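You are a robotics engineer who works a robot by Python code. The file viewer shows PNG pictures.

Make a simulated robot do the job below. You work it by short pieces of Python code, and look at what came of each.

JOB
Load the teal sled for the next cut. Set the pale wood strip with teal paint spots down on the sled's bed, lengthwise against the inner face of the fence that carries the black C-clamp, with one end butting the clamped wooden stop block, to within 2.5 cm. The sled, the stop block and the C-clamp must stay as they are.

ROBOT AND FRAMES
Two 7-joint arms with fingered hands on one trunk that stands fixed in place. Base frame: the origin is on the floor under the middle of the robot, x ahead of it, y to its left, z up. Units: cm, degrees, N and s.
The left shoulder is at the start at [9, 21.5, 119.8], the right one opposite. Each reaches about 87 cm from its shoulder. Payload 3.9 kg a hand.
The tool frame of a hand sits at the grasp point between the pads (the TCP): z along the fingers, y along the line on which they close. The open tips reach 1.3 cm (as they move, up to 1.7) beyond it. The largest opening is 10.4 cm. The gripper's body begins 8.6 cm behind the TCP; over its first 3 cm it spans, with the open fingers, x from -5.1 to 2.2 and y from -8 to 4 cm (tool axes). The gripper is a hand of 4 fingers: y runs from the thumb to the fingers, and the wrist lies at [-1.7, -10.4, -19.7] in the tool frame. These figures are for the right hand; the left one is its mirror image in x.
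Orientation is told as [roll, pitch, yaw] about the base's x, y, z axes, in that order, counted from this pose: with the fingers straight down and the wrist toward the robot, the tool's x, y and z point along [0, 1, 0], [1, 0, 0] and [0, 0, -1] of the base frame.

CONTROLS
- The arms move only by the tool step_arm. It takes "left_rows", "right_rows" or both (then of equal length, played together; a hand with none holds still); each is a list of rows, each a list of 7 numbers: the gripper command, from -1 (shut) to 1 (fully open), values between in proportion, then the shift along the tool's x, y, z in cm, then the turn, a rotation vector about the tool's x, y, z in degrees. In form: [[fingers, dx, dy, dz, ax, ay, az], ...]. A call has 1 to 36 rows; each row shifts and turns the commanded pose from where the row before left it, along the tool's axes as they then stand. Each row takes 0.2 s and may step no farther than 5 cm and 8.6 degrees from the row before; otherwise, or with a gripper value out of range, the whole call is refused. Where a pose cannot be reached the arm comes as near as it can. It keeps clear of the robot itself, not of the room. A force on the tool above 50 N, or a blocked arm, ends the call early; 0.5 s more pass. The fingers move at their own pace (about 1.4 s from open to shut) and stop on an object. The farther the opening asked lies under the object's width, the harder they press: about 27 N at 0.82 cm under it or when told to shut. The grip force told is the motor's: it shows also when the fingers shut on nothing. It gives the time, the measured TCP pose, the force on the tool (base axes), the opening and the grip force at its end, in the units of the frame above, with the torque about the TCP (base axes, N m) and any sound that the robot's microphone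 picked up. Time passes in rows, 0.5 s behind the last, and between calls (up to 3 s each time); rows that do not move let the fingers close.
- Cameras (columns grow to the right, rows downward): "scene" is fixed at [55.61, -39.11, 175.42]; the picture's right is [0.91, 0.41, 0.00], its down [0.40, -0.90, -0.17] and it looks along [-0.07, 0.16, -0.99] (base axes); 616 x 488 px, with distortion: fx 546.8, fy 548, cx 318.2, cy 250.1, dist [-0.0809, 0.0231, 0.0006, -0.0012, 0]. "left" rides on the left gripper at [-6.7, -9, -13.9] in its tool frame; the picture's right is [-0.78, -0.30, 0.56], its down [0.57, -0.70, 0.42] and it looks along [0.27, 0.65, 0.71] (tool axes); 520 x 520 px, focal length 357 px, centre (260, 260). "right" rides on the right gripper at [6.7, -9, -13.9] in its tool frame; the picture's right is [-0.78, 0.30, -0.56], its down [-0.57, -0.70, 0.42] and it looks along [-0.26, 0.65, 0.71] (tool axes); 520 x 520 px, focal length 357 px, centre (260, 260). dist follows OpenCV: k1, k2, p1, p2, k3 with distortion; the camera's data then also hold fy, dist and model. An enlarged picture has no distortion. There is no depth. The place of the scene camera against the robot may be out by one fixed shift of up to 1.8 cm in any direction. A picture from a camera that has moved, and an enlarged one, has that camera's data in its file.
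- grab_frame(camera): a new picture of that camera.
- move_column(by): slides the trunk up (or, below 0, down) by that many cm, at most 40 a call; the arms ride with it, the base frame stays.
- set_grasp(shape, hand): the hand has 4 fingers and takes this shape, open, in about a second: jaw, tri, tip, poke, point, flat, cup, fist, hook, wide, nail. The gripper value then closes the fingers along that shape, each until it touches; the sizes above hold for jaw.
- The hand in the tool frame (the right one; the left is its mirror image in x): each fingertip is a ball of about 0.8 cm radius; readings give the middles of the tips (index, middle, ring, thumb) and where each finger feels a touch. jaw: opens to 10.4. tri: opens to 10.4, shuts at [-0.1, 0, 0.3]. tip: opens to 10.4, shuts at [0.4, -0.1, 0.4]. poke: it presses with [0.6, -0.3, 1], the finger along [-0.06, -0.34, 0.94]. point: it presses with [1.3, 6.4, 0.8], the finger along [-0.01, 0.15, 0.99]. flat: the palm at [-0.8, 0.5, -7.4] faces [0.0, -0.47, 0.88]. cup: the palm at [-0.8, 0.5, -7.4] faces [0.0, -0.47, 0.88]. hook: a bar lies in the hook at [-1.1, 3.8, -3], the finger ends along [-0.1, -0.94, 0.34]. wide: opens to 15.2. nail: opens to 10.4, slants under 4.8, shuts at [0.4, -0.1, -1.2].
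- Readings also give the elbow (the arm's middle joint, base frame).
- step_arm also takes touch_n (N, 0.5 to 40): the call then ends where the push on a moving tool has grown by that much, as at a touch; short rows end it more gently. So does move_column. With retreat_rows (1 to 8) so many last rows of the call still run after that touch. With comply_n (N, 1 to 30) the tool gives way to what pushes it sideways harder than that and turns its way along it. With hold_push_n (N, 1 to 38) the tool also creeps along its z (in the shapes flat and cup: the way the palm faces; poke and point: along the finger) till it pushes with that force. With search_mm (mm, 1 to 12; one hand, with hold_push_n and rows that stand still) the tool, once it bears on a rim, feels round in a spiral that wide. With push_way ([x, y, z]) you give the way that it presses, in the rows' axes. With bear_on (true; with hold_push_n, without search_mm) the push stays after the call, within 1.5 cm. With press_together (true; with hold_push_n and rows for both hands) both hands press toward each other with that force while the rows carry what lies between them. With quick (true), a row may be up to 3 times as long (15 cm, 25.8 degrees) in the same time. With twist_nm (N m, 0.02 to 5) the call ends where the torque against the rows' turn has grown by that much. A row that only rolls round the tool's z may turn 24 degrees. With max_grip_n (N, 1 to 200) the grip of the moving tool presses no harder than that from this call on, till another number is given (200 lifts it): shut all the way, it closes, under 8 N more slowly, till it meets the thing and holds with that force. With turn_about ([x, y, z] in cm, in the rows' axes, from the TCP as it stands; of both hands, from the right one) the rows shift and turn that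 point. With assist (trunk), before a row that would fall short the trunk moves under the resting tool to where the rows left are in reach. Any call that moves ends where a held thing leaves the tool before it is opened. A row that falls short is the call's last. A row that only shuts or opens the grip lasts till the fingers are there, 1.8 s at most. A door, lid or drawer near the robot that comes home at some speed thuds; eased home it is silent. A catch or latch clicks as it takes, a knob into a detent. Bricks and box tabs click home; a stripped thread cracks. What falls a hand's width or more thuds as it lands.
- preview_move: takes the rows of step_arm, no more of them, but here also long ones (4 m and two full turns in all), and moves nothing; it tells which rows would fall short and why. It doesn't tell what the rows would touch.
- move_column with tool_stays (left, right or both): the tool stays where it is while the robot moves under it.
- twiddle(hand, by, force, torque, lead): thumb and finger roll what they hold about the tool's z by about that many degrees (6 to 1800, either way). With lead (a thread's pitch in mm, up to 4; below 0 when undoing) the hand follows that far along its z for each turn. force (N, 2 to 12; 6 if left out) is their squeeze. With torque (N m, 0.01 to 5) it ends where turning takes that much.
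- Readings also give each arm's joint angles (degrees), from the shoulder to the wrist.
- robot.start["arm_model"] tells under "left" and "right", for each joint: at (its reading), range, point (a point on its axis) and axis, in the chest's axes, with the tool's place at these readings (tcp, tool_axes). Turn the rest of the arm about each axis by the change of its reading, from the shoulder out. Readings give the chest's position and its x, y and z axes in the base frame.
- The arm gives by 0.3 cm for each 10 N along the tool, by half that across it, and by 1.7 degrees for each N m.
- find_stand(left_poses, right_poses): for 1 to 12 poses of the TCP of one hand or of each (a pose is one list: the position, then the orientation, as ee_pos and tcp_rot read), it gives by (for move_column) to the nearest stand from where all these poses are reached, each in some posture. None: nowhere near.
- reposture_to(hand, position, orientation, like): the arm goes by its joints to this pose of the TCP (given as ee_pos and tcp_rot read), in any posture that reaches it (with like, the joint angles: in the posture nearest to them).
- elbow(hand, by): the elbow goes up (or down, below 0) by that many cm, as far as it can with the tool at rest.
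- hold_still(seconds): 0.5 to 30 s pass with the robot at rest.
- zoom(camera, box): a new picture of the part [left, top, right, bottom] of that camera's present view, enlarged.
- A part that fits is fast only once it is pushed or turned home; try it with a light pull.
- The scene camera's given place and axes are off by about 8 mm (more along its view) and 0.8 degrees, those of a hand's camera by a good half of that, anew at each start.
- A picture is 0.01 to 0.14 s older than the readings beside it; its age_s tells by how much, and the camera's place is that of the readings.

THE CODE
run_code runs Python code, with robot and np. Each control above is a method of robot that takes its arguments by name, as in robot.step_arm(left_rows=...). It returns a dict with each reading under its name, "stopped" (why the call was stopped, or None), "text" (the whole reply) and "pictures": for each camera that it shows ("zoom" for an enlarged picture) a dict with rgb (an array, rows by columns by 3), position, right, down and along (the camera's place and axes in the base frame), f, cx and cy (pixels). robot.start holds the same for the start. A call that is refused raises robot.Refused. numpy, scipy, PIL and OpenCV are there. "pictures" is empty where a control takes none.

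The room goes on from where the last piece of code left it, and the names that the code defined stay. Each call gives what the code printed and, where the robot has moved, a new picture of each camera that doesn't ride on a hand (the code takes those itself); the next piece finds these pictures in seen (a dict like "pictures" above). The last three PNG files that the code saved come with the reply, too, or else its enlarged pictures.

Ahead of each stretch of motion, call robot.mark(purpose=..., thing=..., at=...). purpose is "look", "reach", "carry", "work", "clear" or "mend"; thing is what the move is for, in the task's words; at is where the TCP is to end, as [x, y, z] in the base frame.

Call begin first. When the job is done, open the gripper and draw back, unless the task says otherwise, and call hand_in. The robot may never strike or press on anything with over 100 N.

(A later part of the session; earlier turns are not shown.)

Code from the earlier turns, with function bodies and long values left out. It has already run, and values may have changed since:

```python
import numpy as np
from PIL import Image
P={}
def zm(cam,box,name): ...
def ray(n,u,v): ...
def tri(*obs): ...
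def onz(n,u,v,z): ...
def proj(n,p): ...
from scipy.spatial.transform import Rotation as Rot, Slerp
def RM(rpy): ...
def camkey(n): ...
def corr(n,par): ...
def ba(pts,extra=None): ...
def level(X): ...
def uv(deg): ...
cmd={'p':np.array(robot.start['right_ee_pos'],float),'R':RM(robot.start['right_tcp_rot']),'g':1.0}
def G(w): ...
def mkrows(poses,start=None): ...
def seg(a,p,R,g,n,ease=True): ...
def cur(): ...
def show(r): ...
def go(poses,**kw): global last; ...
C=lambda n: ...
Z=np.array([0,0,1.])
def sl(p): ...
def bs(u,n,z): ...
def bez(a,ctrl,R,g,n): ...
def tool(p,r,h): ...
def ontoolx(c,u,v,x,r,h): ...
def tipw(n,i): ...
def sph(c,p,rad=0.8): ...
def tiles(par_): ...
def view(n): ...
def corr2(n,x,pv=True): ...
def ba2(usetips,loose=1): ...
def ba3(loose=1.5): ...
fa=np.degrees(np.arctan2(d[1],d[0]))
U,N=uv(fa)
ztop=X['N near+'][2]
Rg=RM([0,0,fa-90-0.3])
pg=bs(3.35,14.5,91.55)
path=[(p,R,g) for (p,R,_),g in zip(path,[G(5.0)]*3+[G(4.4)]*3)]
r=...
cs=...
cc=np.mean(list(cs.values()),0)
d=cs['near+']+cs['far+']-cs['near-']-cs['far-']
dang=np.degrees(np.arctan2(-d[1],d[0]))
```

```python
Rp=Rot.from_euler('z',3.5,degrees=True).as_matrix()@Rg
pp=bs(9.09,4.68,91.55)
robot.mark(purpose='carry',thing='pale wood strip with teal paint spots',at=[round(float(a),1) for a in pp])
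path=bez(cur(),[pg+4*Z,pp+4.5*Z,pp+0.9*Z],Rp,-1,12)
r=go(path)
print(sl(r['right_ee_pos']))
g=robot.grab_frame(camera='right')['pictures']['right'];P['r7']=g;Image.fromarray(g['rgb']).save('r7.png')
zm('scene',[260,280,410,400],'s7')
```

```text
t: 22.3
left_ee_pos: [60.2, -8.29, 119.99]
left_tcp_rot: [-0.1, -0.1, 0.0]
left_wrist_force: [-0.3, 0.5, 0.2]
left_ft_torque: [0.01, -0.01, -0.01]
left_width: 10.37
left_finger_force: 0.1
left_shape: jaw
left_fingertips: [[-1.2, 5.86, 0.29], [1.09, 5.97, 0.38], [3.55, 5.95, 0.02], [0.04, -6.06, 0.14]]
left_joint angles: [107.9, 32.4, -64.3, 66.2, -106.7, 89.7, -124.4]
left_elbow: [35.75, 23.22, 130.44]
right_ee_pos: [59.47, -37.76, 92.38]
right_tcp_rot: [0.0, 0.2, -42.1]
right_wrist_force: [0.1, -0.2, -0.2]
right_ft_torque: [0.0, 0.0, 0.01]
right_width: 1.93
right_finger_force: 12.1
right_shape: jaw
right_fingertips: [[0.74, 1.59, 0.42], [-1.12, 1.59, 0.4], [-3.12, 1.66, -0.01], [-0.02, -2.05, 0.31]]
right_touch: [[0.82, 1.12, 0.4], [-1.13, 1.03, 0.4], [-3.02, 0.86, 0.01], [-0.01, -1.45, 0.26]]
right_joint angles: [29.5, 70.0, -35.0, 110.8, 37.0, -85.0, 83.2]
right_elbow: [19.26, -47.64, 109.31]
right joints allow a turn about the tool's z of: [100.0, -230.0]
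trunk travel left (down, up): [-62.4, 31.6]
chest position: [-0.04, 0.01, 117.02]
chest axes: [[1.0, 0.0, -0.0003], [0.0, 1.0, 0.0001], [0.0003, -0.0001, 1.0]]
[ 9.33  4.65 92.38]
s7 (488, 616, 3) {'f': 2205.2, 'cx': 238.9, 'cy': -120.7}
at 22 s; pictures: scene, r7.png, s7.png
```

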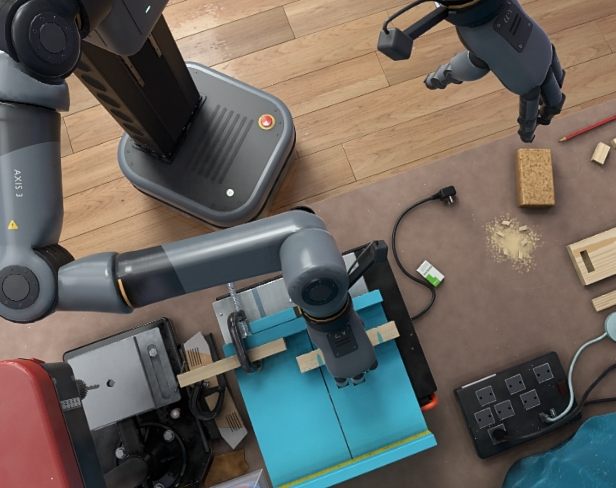

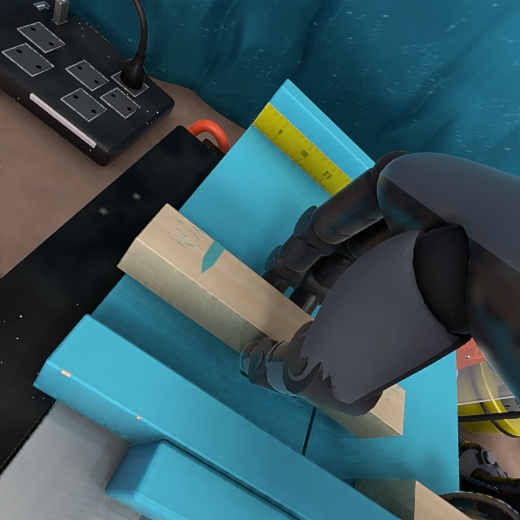

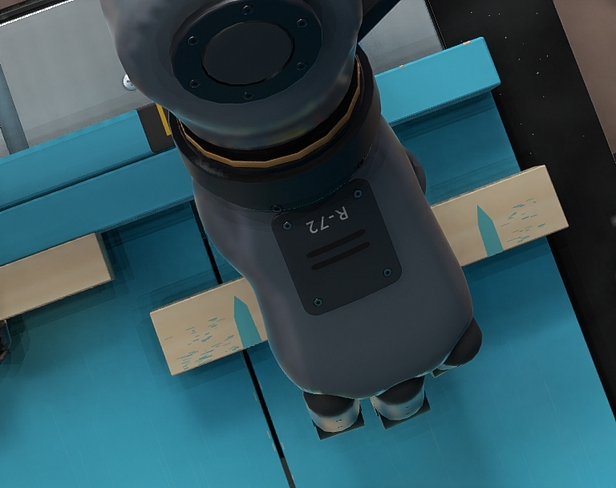

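```python
cs={k:sl(onz(C('s7'),*o,ztop+0.87)) for k,o in {'near+':(544,166),'far+':(569,226),'near-':(150,313),'far-':(174,376)}.items()}
print(cs)
cc=np.mean(list(cs.values()),0);d=cs['near+']+cs['far+']-cs['near-']-cs['far-'];dang=np.degrees(np.arctan2(-d[1],d[0]));print(cc,dang)
print('block',sl(onz(C('s7'),96,233,93.16)),sl(onz(C('s7'),112,281,93.16)),'fence',sl(onz(C('s7'),501,84,93.11)))
print('hand',sl(onz(C('r7'),138,238,93.12)),sl(onz(C('r7'),402,433,93.12)),'block',sl(onz(C('r7'),415,480,93.16)),'fence',sl(onz(C('r7'),87,314,93.11)))
# push pose: tilt about the fence direction so that the thumb is high
def Rt(deg,base): return base@Rot.from_euler('x',deg,degrees=True).as_matrix()
Rf=RM([0,0,fa-90])
for dg in (20,-20): print(dg,(Rt(dg,Rf)@[0,-12,0]).round(2))
```

```text
{'near+': array([16.55,  3.38, 93.12]), 'far+': array([16.62,  5.76, 93.12]), 'near-': array([ 0.93,  3.45, 93.12]), 'far-': array([ 1.  ,  5.89, 93.12])}
[ 8.775  4.62  93.12 ] 0.36680535693378097
block [3.000e-02 2.000e-02 9.316e+01] [1.000e-02 1.870e+00 9.316e+01] fence [ 1.614e+01 -1.000e-02  9.311e+01]
hand [16.72  3.51 93.12] [ 1.04  3.5  93.12] block [-2.000e-02  1.790e+00  9.316e+01] fence [16.32 -0.12 93.11]
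20 [-7.96  7.98  4.1 ]
-20 [-7.96  7.98 -4.1 ]
at 22 s; pictures: none, as the robot has not moved
```

```python
np.set_printoptions(suppress=True)
Rp2=Rot.from_euler('z',-0.35,degrees=True).as_matrix()@Rp
pd=bs(9.09,4.85,91.4)
robot.mark(purpose='carry',thing='pale wood strip with teal paint spots',at=[round(float(a),1) for a in pd])
r=go([(bs(9.09,n,z),Rp2,-1) for n,z in [(4.78,92.15),(4.85,91.85),(4.85,91.65),(4.85,91.52),(4.85,91.42)]],touch_n=2.5)
print(sl(r['right_ee_pos']))
def at_tip(tip,R,w): return tip-R@np.array([0,w/2+0.8,0.4])
pq=cmd['p'].copy();Rq=cmd['R'].copy()
tip0=pq+Rq@np.array([0,2.5,0.4]);s0=sl(tip0);print('tip0',s0)
Rpush=Rt(27,Rf);tip1=bs(s0[0],s0[1]+0.25,91.0)
S=Slerp([0,1],Rot.from_matrix([Rq,Rpush]))
fr=[.07,.22,.42,.62,.8,.92,.98,1,1];ws=[3.4,3.4,3.4,3.4,4.0,4.6,5.2,5.7,6.2]
roll=[(at_tip(tip0+(tip1-tip0)*f,S(f).as_matrix(),w),S(f).as_matrix(),G(w)) for f,w in zip(fr,ws)]
for (p,R,g),w in zip(roll,ws): print('thumb',sl(p+R@[0,-w/2-.8,.27]),'tcp',sl(p))
push=[(at_tip(tip1-4.6*N-1.2*U,Rpush,6.2),Rpush,G(6.2))]
print(robot.preview_move(right_rows=mkrows(roll+push))['text'])
```

```text
t: 23.6
left_ee_pos: [60.21, -8.27, 119.99]
left_tcp_rot: [-0.1, -0.1, 0.0]
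left_wrist_force: [-0.1, -0.3, -0.8]
left_ft_torque: [0.0, -0.02, -0.02]
left_width: 10.37
left_finger_force: 0.1
left_shape: jaw
left_fingertips: [[-1.2, 5.86, 0.29], [1.09, 5.97, 0.38], [3.55, 5.95, 0.02], [0.04, -6.06, 0.14]]
left_joint angles: [107.9, 32.4, -64.3, 66.2, -106.7, 89.7, -124.4]
left_elbow: [35.74, 23.63, 130.46]
right_ee_pos: [59.59, -38.09, 91.29]
right_tcp_rot: [0.0, 0.2, -42.1]
right_wrist_force: [0.1, 0.2, 0.6]
right_ft_torque: [-0.02, 0.03, 0.0]
right_width: 1.93
right_finger_force: 12.1
right_shape: jaw
right_fingertips: [[0.74, 1.59, 0.42], [-1.12, 1.59, 0.4], [-3.12, 1.66, -0.01], [-0.02, -2.05, 0.31]]
right_touch: [[0.84, 1.08, 0.37], [-1.1, 0.92, 0.39], [-3.1, 0.84, 0.05], [-0.02, -1.43, 0.23]]
right_joint angles: [28.7, 69.7, -35.5, 110.1, 36.0, -83.8, 83.4]
right_elbow: [19.24, -47.67, 109.29]
right joints allow a turn about the tool's z of: [100.0, -230.0]
trunk travel left (down, up): [-62.4, 31.6]
chest position: [-0.04, 0.02, 117.03]
chest axes: [[1.0, 0.0, -0.0003], [0.0, 1.0, 0.0001], [0.0003, -0.0001, 1.0]]
[ 9.18  4.97 91.29]
tip0 [ 9.21  7.35 91.02]
thumb [ 8.98  2.38 91.31] tcp [ 9.1   4.88 91.5 ]
thumb [ 9.02  2.45 91.66] tcp [ 9.12  4.96 91.67]
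thumb [ 9.07  2.58 92.12] tcp [ 9.14  5.08 91.9 ]
thumb [ 9.12  2.75 92.57] tcp [ 9.17  5.23 92.11]
thumb [ 9.16  2.39 93.19] tcp [ 9.18  5.09 92.41]
thumb [ 9.19  2.01 93.72] tcp [ 9.2   4.93 92.67]
thumb [ 9.2   1.57 94.15] tcp [ 9.21  4.73 92.87]
thumb [ 9.21  1.15 94.43] tcp [ 9.21  4.53 93.01]
thumb [ 9.21  0.71 94.66] tcp [ 9.21  4.31 93.13]
every row is in reach
right fingertips at the last pose, as now bent (base frame): [[56.6, -35.4, 92.0], [55.3, -36.7, 92.0], [54.0, -38.3, 92.3], [53.8, -33.7, 93.7]]
at 24 s; pictures: scene
```

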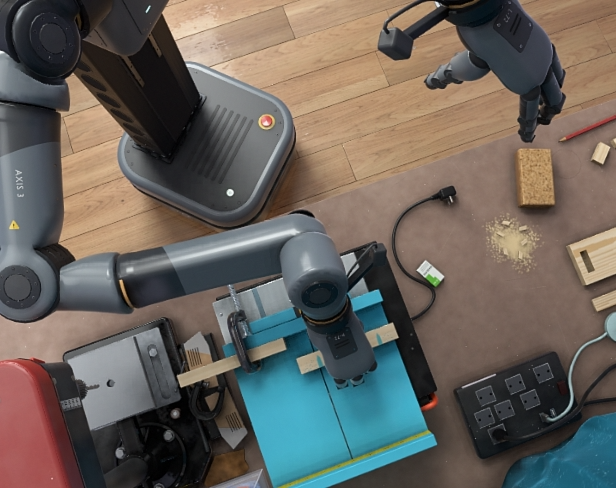

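```python
ws=[3.4,3.4,3.8,4.2,4.6,5.0,5.4,5.8,6.2]
roll=[(at_tip(tip0+(tip1-tip0)*f,S(f).as_matrix(),w),S(f).as_matrix(),G(w)) for f,w in zip(fr,ws)]
robot.mark(purpose='reach',thing='pale wood strip with teal paint spots',at=[round(float(a),1) for a in roll[-1][0]])
r=go([(pq,Rq,G(3.4))]*2+roll)
def tips(r,key='right_fingertips'): return [sl(np.array(r['right_ee_pos'])+RM(r['right_tcp_rot'])@np.array(t)).tolist() for t in r[key]]
print(tips(r))
g=robot.grab_frame(camera='right')['pictures']['right'];P['r8']=g;Image.fromarray(g['rgb']).save('r8.png')
zm('scene',[260,280,410,400],'s8')
```

```text
t: 27.0
left_ee_pos: [60.19, -8.28, 120.0]
left_tcp_rot: [-0.1, -0.1, 0.0]
left_wrist_force: [-0.2, 0.6, 0.6]
left_ft_torque: [-0.01, 0.02, 0.02]
left_width: 10.37
left_finger_force: 0.0
left_shape: jaw
left_fingertips: [[-1.2, 5.86, 0.29], [1.09, 5.97, 0.38], [3.55, 5.95, 0.02], [0.04, -6.06, 0.14]]
left_joint angles: [107.9, 32.4, -64.3, 66.2, -106.7, 89.7, -124.4]
left_elbow: [35.69, 23.09, 130.59]
right_ee_pos: [59.4, -37.5, 93.02]
right_tcp_rot: [0.0, 26.9, -45.3]
right_wrist_force: [-0.2, 0.0, -0.1]
right_ft_torque: [-0.02, 0.02, 0.0]
right_width: 6.07
right_finger_force: 0.0
right_shape: jaw
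right_fingertips: [[0.98, 3.84, 0.46], [-1.12, 3.85, 0.38], [-3.3, 3.81, 0.08], [0.02, -3.88, 0.32]]
right_joint angles: [39.8, 63.3, -30.3, 91.8, 63.2, -96.4, 70.5]
right_elbow: [23.63, -45.32, 109.58]
right joints allow a turn about the tool's z of: [80.0, -110.0]
trunk travel left (down, up): [-62.4, 31.6]
chest position: [-0.06, 0.01, 117.02]
chest axes: [[1.0, 0.0, -0.0001], [0.0, 1.0, 0.0002], [0.0001, -0.0002, 1.0]]
[[10.43, 7.63, 90.87], [8.33, 7.67, 90.94], [6.15, 7.76, 91.22], [9.5, 0.81, 94.49]]
s8 (488, 616, 3) {'f': 2205.2, 'cx': 238.9, 'cy': -120.7}
at 27 s; pictures: scene, r8.png, s8.png
```

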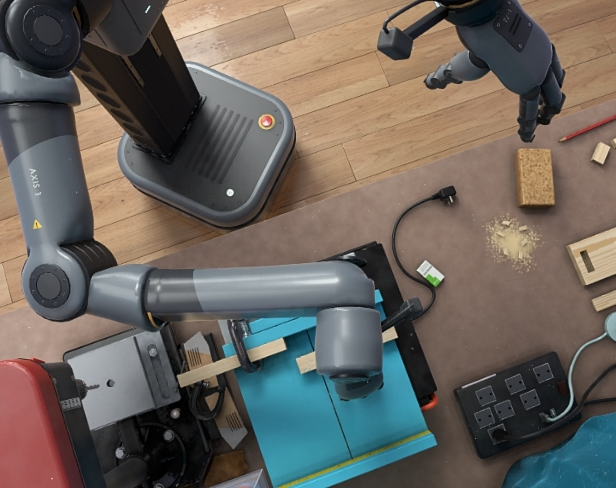

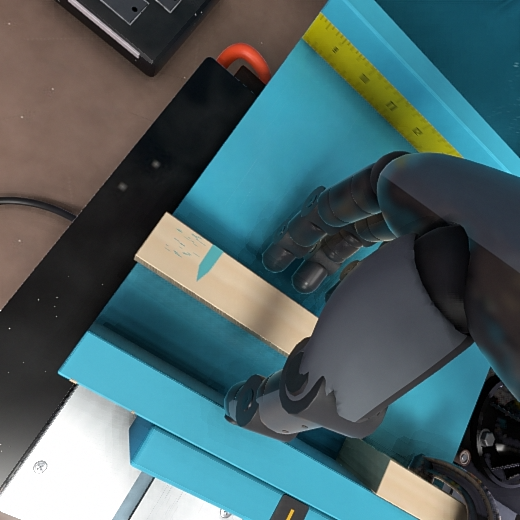

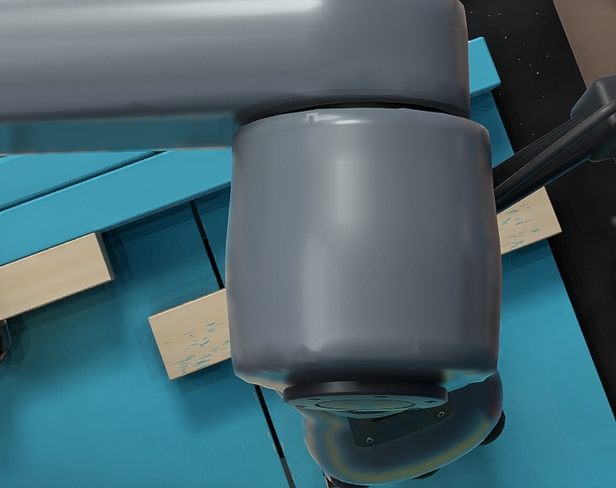

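```python
cs={k:sl(onz(C('s8'),*o,ztop)) for k,o in {'far+':(562,232),'near-':(148,318),'far-':(170,380)}.items()}
print(cs)
print('block',sl(onz(C('s8'),96,233,93.16)),'fence',sl(onz(C('s8'),501,84,93.11)))
print('hand',sl(onz(C('r8'),136,256,ztop)),sl(onz(C('r8'),166,212,ztop)),'block',sl(onz(C('r8'),390,458,93.16)),sl(onz(C('r8'),376,492,93.16)),'fence',sl(onz(C('r8'),88,331,93.11)))
print(tri((C('s8'),562,232),(C('r8'),166,212)), tri((C('s8'),96,233),(C('r8'),376,492)))
```

```text
{'far+': array([16.42,  5.92, 92.25]), 'near-': array([ 0.77,  3.61, 92.25]), 'far-': array([ 0.78,  6.02, 92.25])}
block [ 0.03  0.02 93.16] fence [16.14 -0.01 93.11]
hand [16.47  3.59 92.25] [16.54  6.   92.25] block [-0.    1.97 93.16] [-0.05  0.16 93.16] fence [16.24  0.04 93.11]
(array([ 65.46, -33.63,  92.23]), [0.07, 0.07]) (array([ 49.67, -41.11,  93.23]), [0.07, 0.07])
at 27 s; pictures: none, as the robot has not moved
```

```python
rb,e=tri((C('s_fend'),184,127),(C('r_fend'),171,254));print('rear block',sl(rb),e)
assert rb[2]<93.4
p0=cmd['p'].copy();Rq=cmd['R']
tn=np.array([0.25,0.6,1.0,1.45,1.9,2.35,2.8,3.2,3.55,3.85,4.1,4.28,4.42,4.53,4.63,4.73])
tu=np.interp(tn,[0,0.9,2.8,4.3,5],[0,.45,.8,1.35,1.35])
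path=[(p0-a*N-b*U,Rq,G(6.2)) for a,b in zip(tn,tu)]
robot.mark(purpose='work',thing='pale wood strip with teal paint spots',at=[round(float(a),1) for a in path[-1][0]])
r=go(path,touch_n=2)
print(tips(r))
g=robot.grab_frame(camera='right')['pictures']['right'];P['r9']=g;Image.fromarray(g['rgb']).save('r9.png')
zm('scene',[260,280,410,400],'s9')
```

```text
rear block [11.69 -3.71 92.73] [0.04, 0.04]
t: 31.4
left_ee_pos: [60.21, -8.29, 119.98]
left_tcp_rot: [-0.1, -0.1, 0.0]
left_wrist_force: [0.2, 0.6, -0.5]
left_ft_torque: [-0.01, -0.02, -0.02]
left_width: 10.37
left_finger_force: 0.1
left_shape: jaw
left_fingertips: [[-1.2, 5.86, 0.29], [1.09, 5.97, 0.38], [3.55, 5.95, 0.02], [0.04, -6.06, 0.14]]
left_joint angles: [107.7, 32.5, -64.3, 66.4, -106.7, 89.6, -124.3]
left_elbow: [35.96, 23.52, 130.45]
right_ee_pos: [55.07, -35.21, 92.94]
right_tcp_rot: [0.0, 26.8, -45.3]
right_wrist_force: [1.1, -1.6, -0.3]
right_ft_torque: [0.0, -0.02, -0.03]
right_width: 6.24
right_finger_force: 0.1
right_shape: jaw
right_fingertips: [[1.01, 3.89, 0.4], [-1.03, 3.87, 0.45], [-3.3, 3.81, 0.08], [-0.02, -4.02, 0.3]]
right_touch: [[1.04, 3.25, 0.75], [-1.1, 3.27, 0.77], -, -]
right_joint angles: [32.1, 68.0, -26.8, 105.1, 65.3, -97.0, 77.6]
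right_elbow: [20.5, -47.33, 109.65]
right joints allow a turn about the tool's z of: [100.0, -140.0]
trunk travel left (down, up): [-62.4, 31.6]
chest position: [0.07, -0.05, 117.13]
chest axes: [[1.0, 0.0, -0.0003], [0.0, 1.0, 0.0002], [0.0003, -0.0002, 1.0]]
stopped in row 16 (right hand): the force on the tool changed by as much as was asked; the commanded pose now lies on the row's line, as far along as the tool got
[[9.01, 3.03, 90.83], [6.97, 2.98, 90.79], [4.7, 3.09, 91.15], [8.01, -3.99, 94.48]]
s9 (488, 616, 3) {'f': 2205.2, 'cx': 238.9, 'cy': -120.7}
at 31 s; pictures: scene, r9.png, s9.png
```

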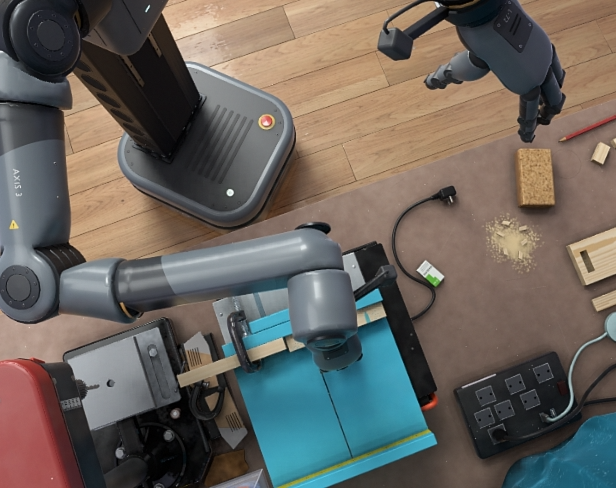

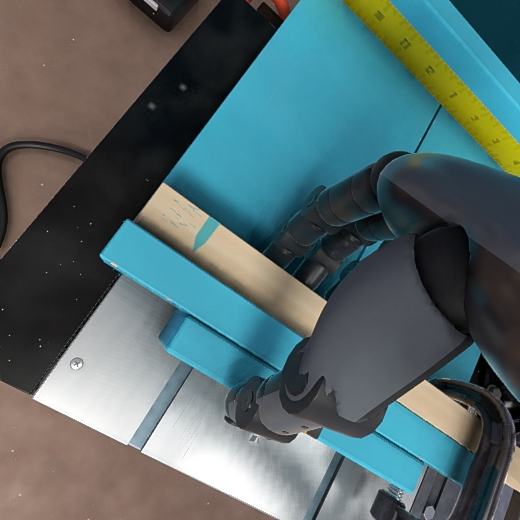

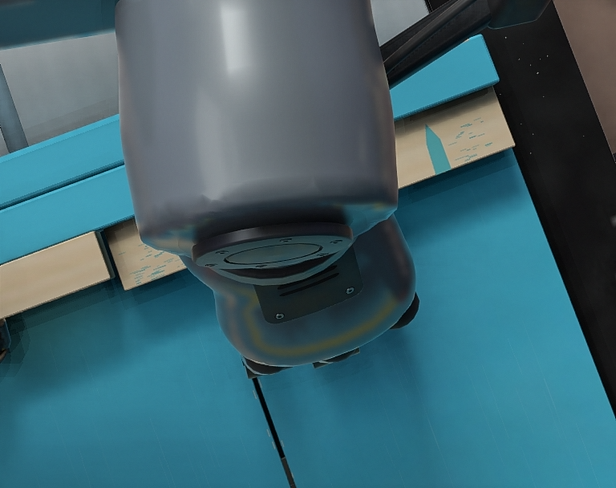

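```python
zm('scene',[262,320,322,368],'s9b')
zm('scene',[350,285,410,333],'s9c')
print(sl(onz(C('s9'),125,289,ztop)),sl(onz(C('s9'),515,145,ztop)),'fence',sl(onz(C('s9'),500,81,93.11)),'block',sl(onz(C('s9'),95,231,93.16)),sl(onz(C('s9'),111,278,93.16)))
```

```text
s9b (488, 616, 3) {'f': 5528.8, 'cx': 573.5, 'cy': -706.3}
s9c (488, 616, 3) {'f': 5538.7, 'cx': -320.7, 'cy': -353.4}
[ 0.31  2.32 92.25] [15.94  2.28 92.25] fence [16.15 -0.14 93.11] block [ 0.02 -0.06 93.16] [ 0.01  1.76 93.16]
at 31 s; pictures: s9b.png, s9c.png
```

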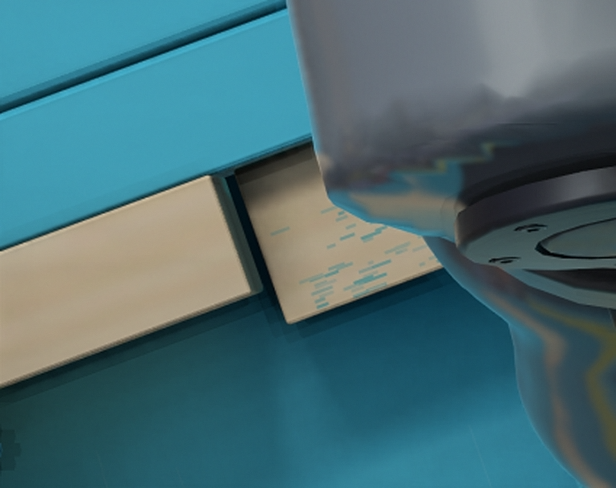

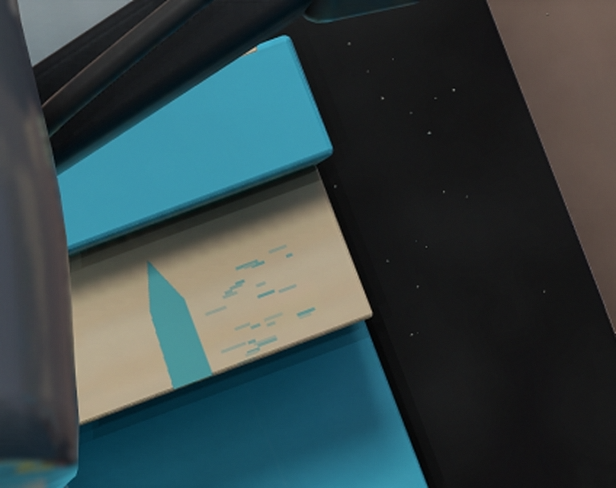

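```python
p0=cmd['p'].copy();Rq=cmd['R']
path=[(p0-b*U,Rq,G(6.2)) for b in (0.1,0.22,0.32,0.4)]
robot.mark(purpose='work',thing='pale wood strip with teal paint spots',at=[round(float(a),1) for a in path[-1][0]])
r=go(path,touch_n=2.5)
print(tips(r))
zm('scene',[262,320,322,368],'s10b')
zm('scene',[350,285,410,333],'s10c')
```

```text
t: 32.6
left_ee_pos: [60.22, -8.29, 119.98]
left_tcp_rot: [-0.1, -0.1, 0.0]
left_wrist_force: [0.2, 1.3, 0.5]
left_ft_torque: [-0.01, -0.05, 0.02]
left_width: 10.37
left_finger_force: 0.2
left_shape: jaw
left_fingertips: [[-1.2, 5.86, 0.29], [1.09, 5.97, 0.38], [3.55, 5.95, 0.02], [0.04, -6.06, 0.14]]
left_joint angles: [107.7, 32.5, -64.3, 66.4, -106.7, 89.6, -124.3]
left_elbow: [35.96, 23.52, 130.45]
right_ee_pos: [54.88, -35.38, 93.13]
right_tcp_rot: [0.0, 26.9, -45.3]
right_wrist_force: [0.7, -1.3, 0.1]
right_ft_torque: [-0.01, -0.04, 0.0]
right_width: 6.15
right_finger_force: 0.1
right_shape: jaw
right_fingertips: [[1.01, 3.82, 0.39], [-1.1, 3.83, 0.38], [-3.3, 3.81, 0.08], [-0.02, -4.02, 0.3]]
right_touch: [[0.95, 3.23, 0.77], [-1.08, 3.27, 0.68], -, -]
right_joint angles: [31.6, 68.6, -26.2, 105.5, 65.7, -96.9, 77.4]
right_elbow: [20.56, -47.39, 109.68]
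right joints allow a turn about the tool's z of: [100.0, -140.0]
trunk travel left (down, up): [-62.4, 31.6]
chest position: [0.08, -0.05, 117.13]
chest axes: [[1.0, 0.0001, -0.0004], [-0.0001, 1.0, 0.0002], [0.0004, -0.0002, 1.0]]
[[8.76, 2.96, 91.05], [6.65, 2.96, 91.06], [4.45, 3.07, 91.33], [7.75, -4.0, 94.68]]
s10b (488, 616, 3) {'f': 5528.8, 'cx': 573.5, 'cy': -706.3}
s10c (488, 616, 3) {'f': 5538.7, 'cx': -320.7, 'cy': -353.4}
at 33 s; pictures: scene, s10b.png, s10c.png
```

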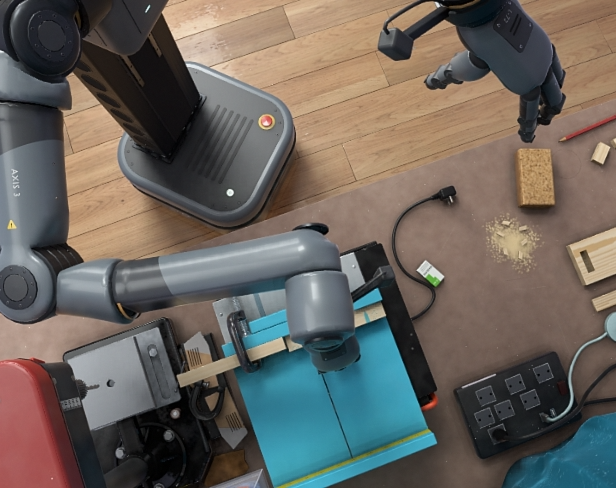

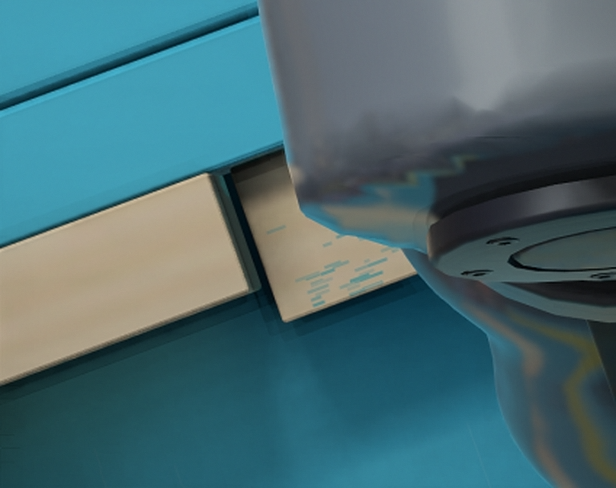

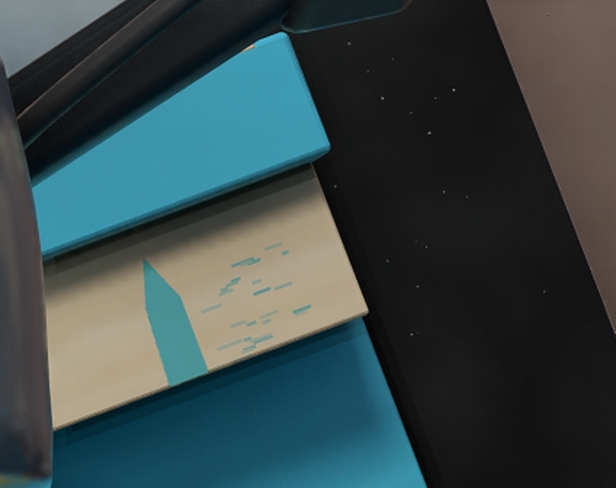

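```python
p0=cmd['p'].copy();Rq=cmd['R']
pf=bs(5.8,-5.5,108);Rfin=Rt(8,Rf)
a=[(p0+0.45*N+0.05*Z,Rq,G(6.2)),(p0+0.9*N+0.6*Z,Rq,G(6.6))]
b=[]
cp=[a[-1][0],a[-1][0]+8*Z+0.5*N,pf+2*N-1*Z,pf];S=Slerp([0,1],Rot.from_matrix([Rq,Rfin]));n=10
for i in range(1,n+1):
    t=np.sin(np.pi/2*(i/n))**1.35;q=cp
    while len(q)>1: q=[q[j]*(1-t)+q[j+1]*t for j in range(len(q)-1)]
    b.append((q[0],S(t*t).as_matrix(),G(min(10.4,6.6+0.65*i))))
path=a+b
pv=robot.preview_move(right_rows=mkrows(path))['text'];print(pv)
assert 'every row is in reach' in pv
robot.mark(purpose='clear',thing='pale wood strip with teal paint spots',at=[round(float(v),1) for v in pf])
r=go(path)
zm('scene',[190,240,450,488],'s11all')
zm('scene',[265,285,405,375],'s11')
g=robot.grab_frame(camera='right')['pictures']['right'];P['r11']=g;Image.fromarray(g['rgb']).save('r11.png')
```

```text
every row is in reach
right fingertips at the last pose, as now bent (base frame): [[53.2, -35.0, 107.2], [51.7, -36.4, 107.2], [50.3, -38.1, 107.5], [47.1, -30.2, 108.4]]
t: 35.6
left_ee_pos: [60.2, -8.28, 119.99]
left_tcp_rot: [-0.1, -0.1, 0.0]
left_wrist_force: [0.0, -0.5, -0.6]
left_ft_torque: [-0.02, 0.01, -0.01]
left_width: 10.37
left_finger_force: 0.1
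left_shape: jaw
left_fingertips: [[-1.2, 5.86, 0.29], [1.09, 5.97, 0.38], [3.55, 5.95, 0.02], [0.04, -6.06, 0.14]]
left_joint angles: [108.2, 32.3, -64.1, 65.7, -106.5, 89.9, -124.8]
left_elbow: [35.47, 23.44, 130.44]
right_ee_pos: [49.91, -33.1, 108.11]
right_tcp_rot: [0.0, 8.4, -45.2]
right_wrist_force: [-0.2, 0.2, -0.7]
right_ft_torque: [0.01, 0.02, 0.03]
right_width: 10.25
right_finger_force: 0.1
right_shape: jaw
right_fingertips: [[1.22, 5.69, 0.32], [-1.09, 5.92, 0.43], [-3.54, 6.01, 0.01], [-0.05, -6.02, 0.15]]
right_joint angles: [38.8, 88.9, -20.7, 129.4, 73.3, -102.9, 91.4]
right_elbow: [16.98, -49.97, 119.26]
right joints allow a turn about the tool's z of: [110.0, -170.0]
trunk travel left (down, up): [-62.4, 31.6]
chest position: [0.06, -0.06, 116.65]
chest axes: [[1.0, 0.0, -0.0002], [0.0, 1.0, 0.0001], [0.0002, -0.0001, 1.0]]
s11all (488, 616, 3) {'f': 1057.8, 'cx': 303.9, 'cy': 19.6}
s11 (488, 616, 3) {'f': 2392.0, 'cx': 233.5, 'cy': -106.6}
at 36 s; pictures: scene, s11all.png, s11.png, r11.png
```

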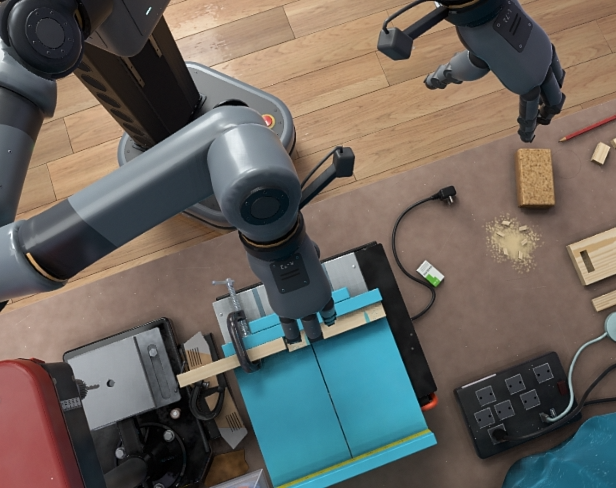

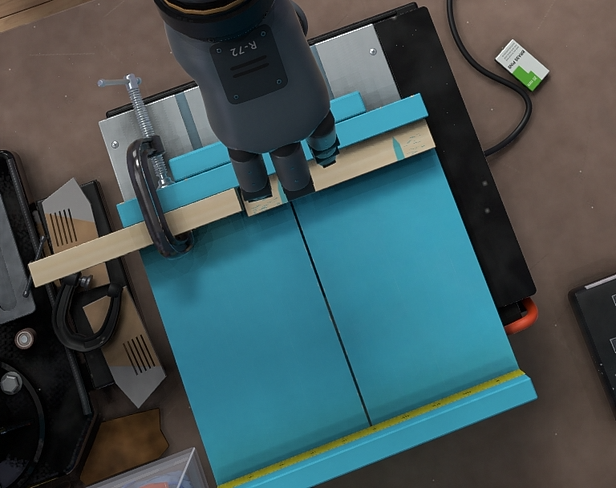

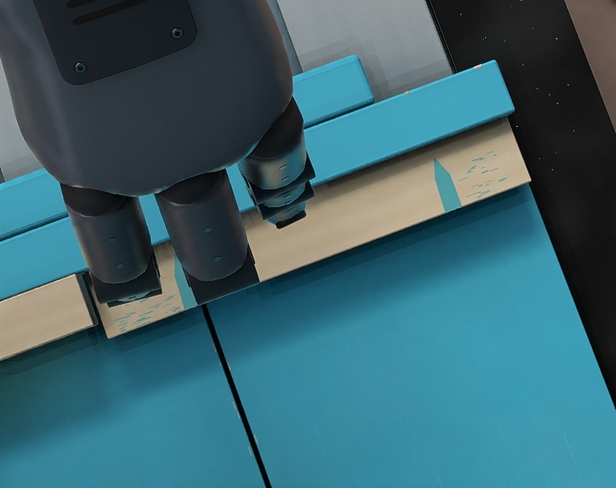

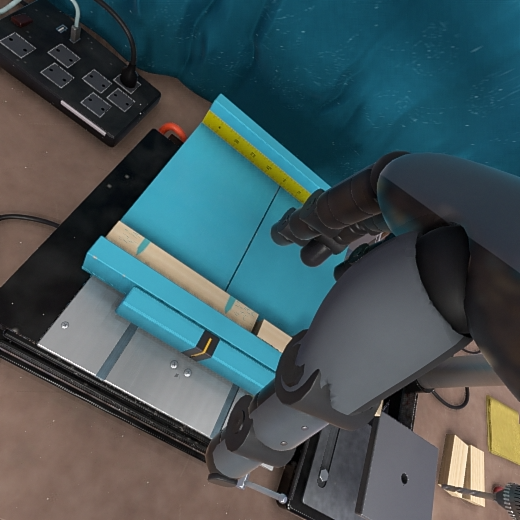

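```python
print('strip far edge',sl(onz(C('s11'),109,338,ztop)),sl(onz(C('s11'),531,181,ztop)))
print('block far corner',sl(onz(C('s11'),93,326,93.16)),'fence end',sl(onz(C('s11'),515,112,93.11)))
zm('right',[80,200,300,420],'r11z')
```

```text
strip far edge [ 0.28  2.31 92.25] [15.87  2.25 92.25]
block far corner [-0.05  1.75 93.16] fence end [16.1  -0.16 93.11]
r11z (520, 520, 3) {'f': 843.4, 'cx': 425.5, 'cy': 141.8}
at 36 s; pictures: r11z.png
```

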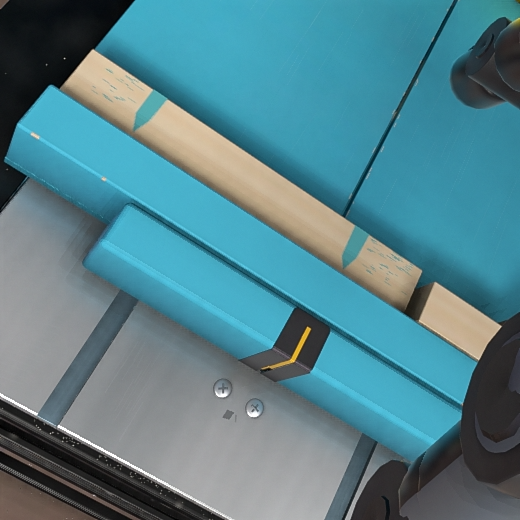

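Request:
hand_in()

```text
Handed in.
```

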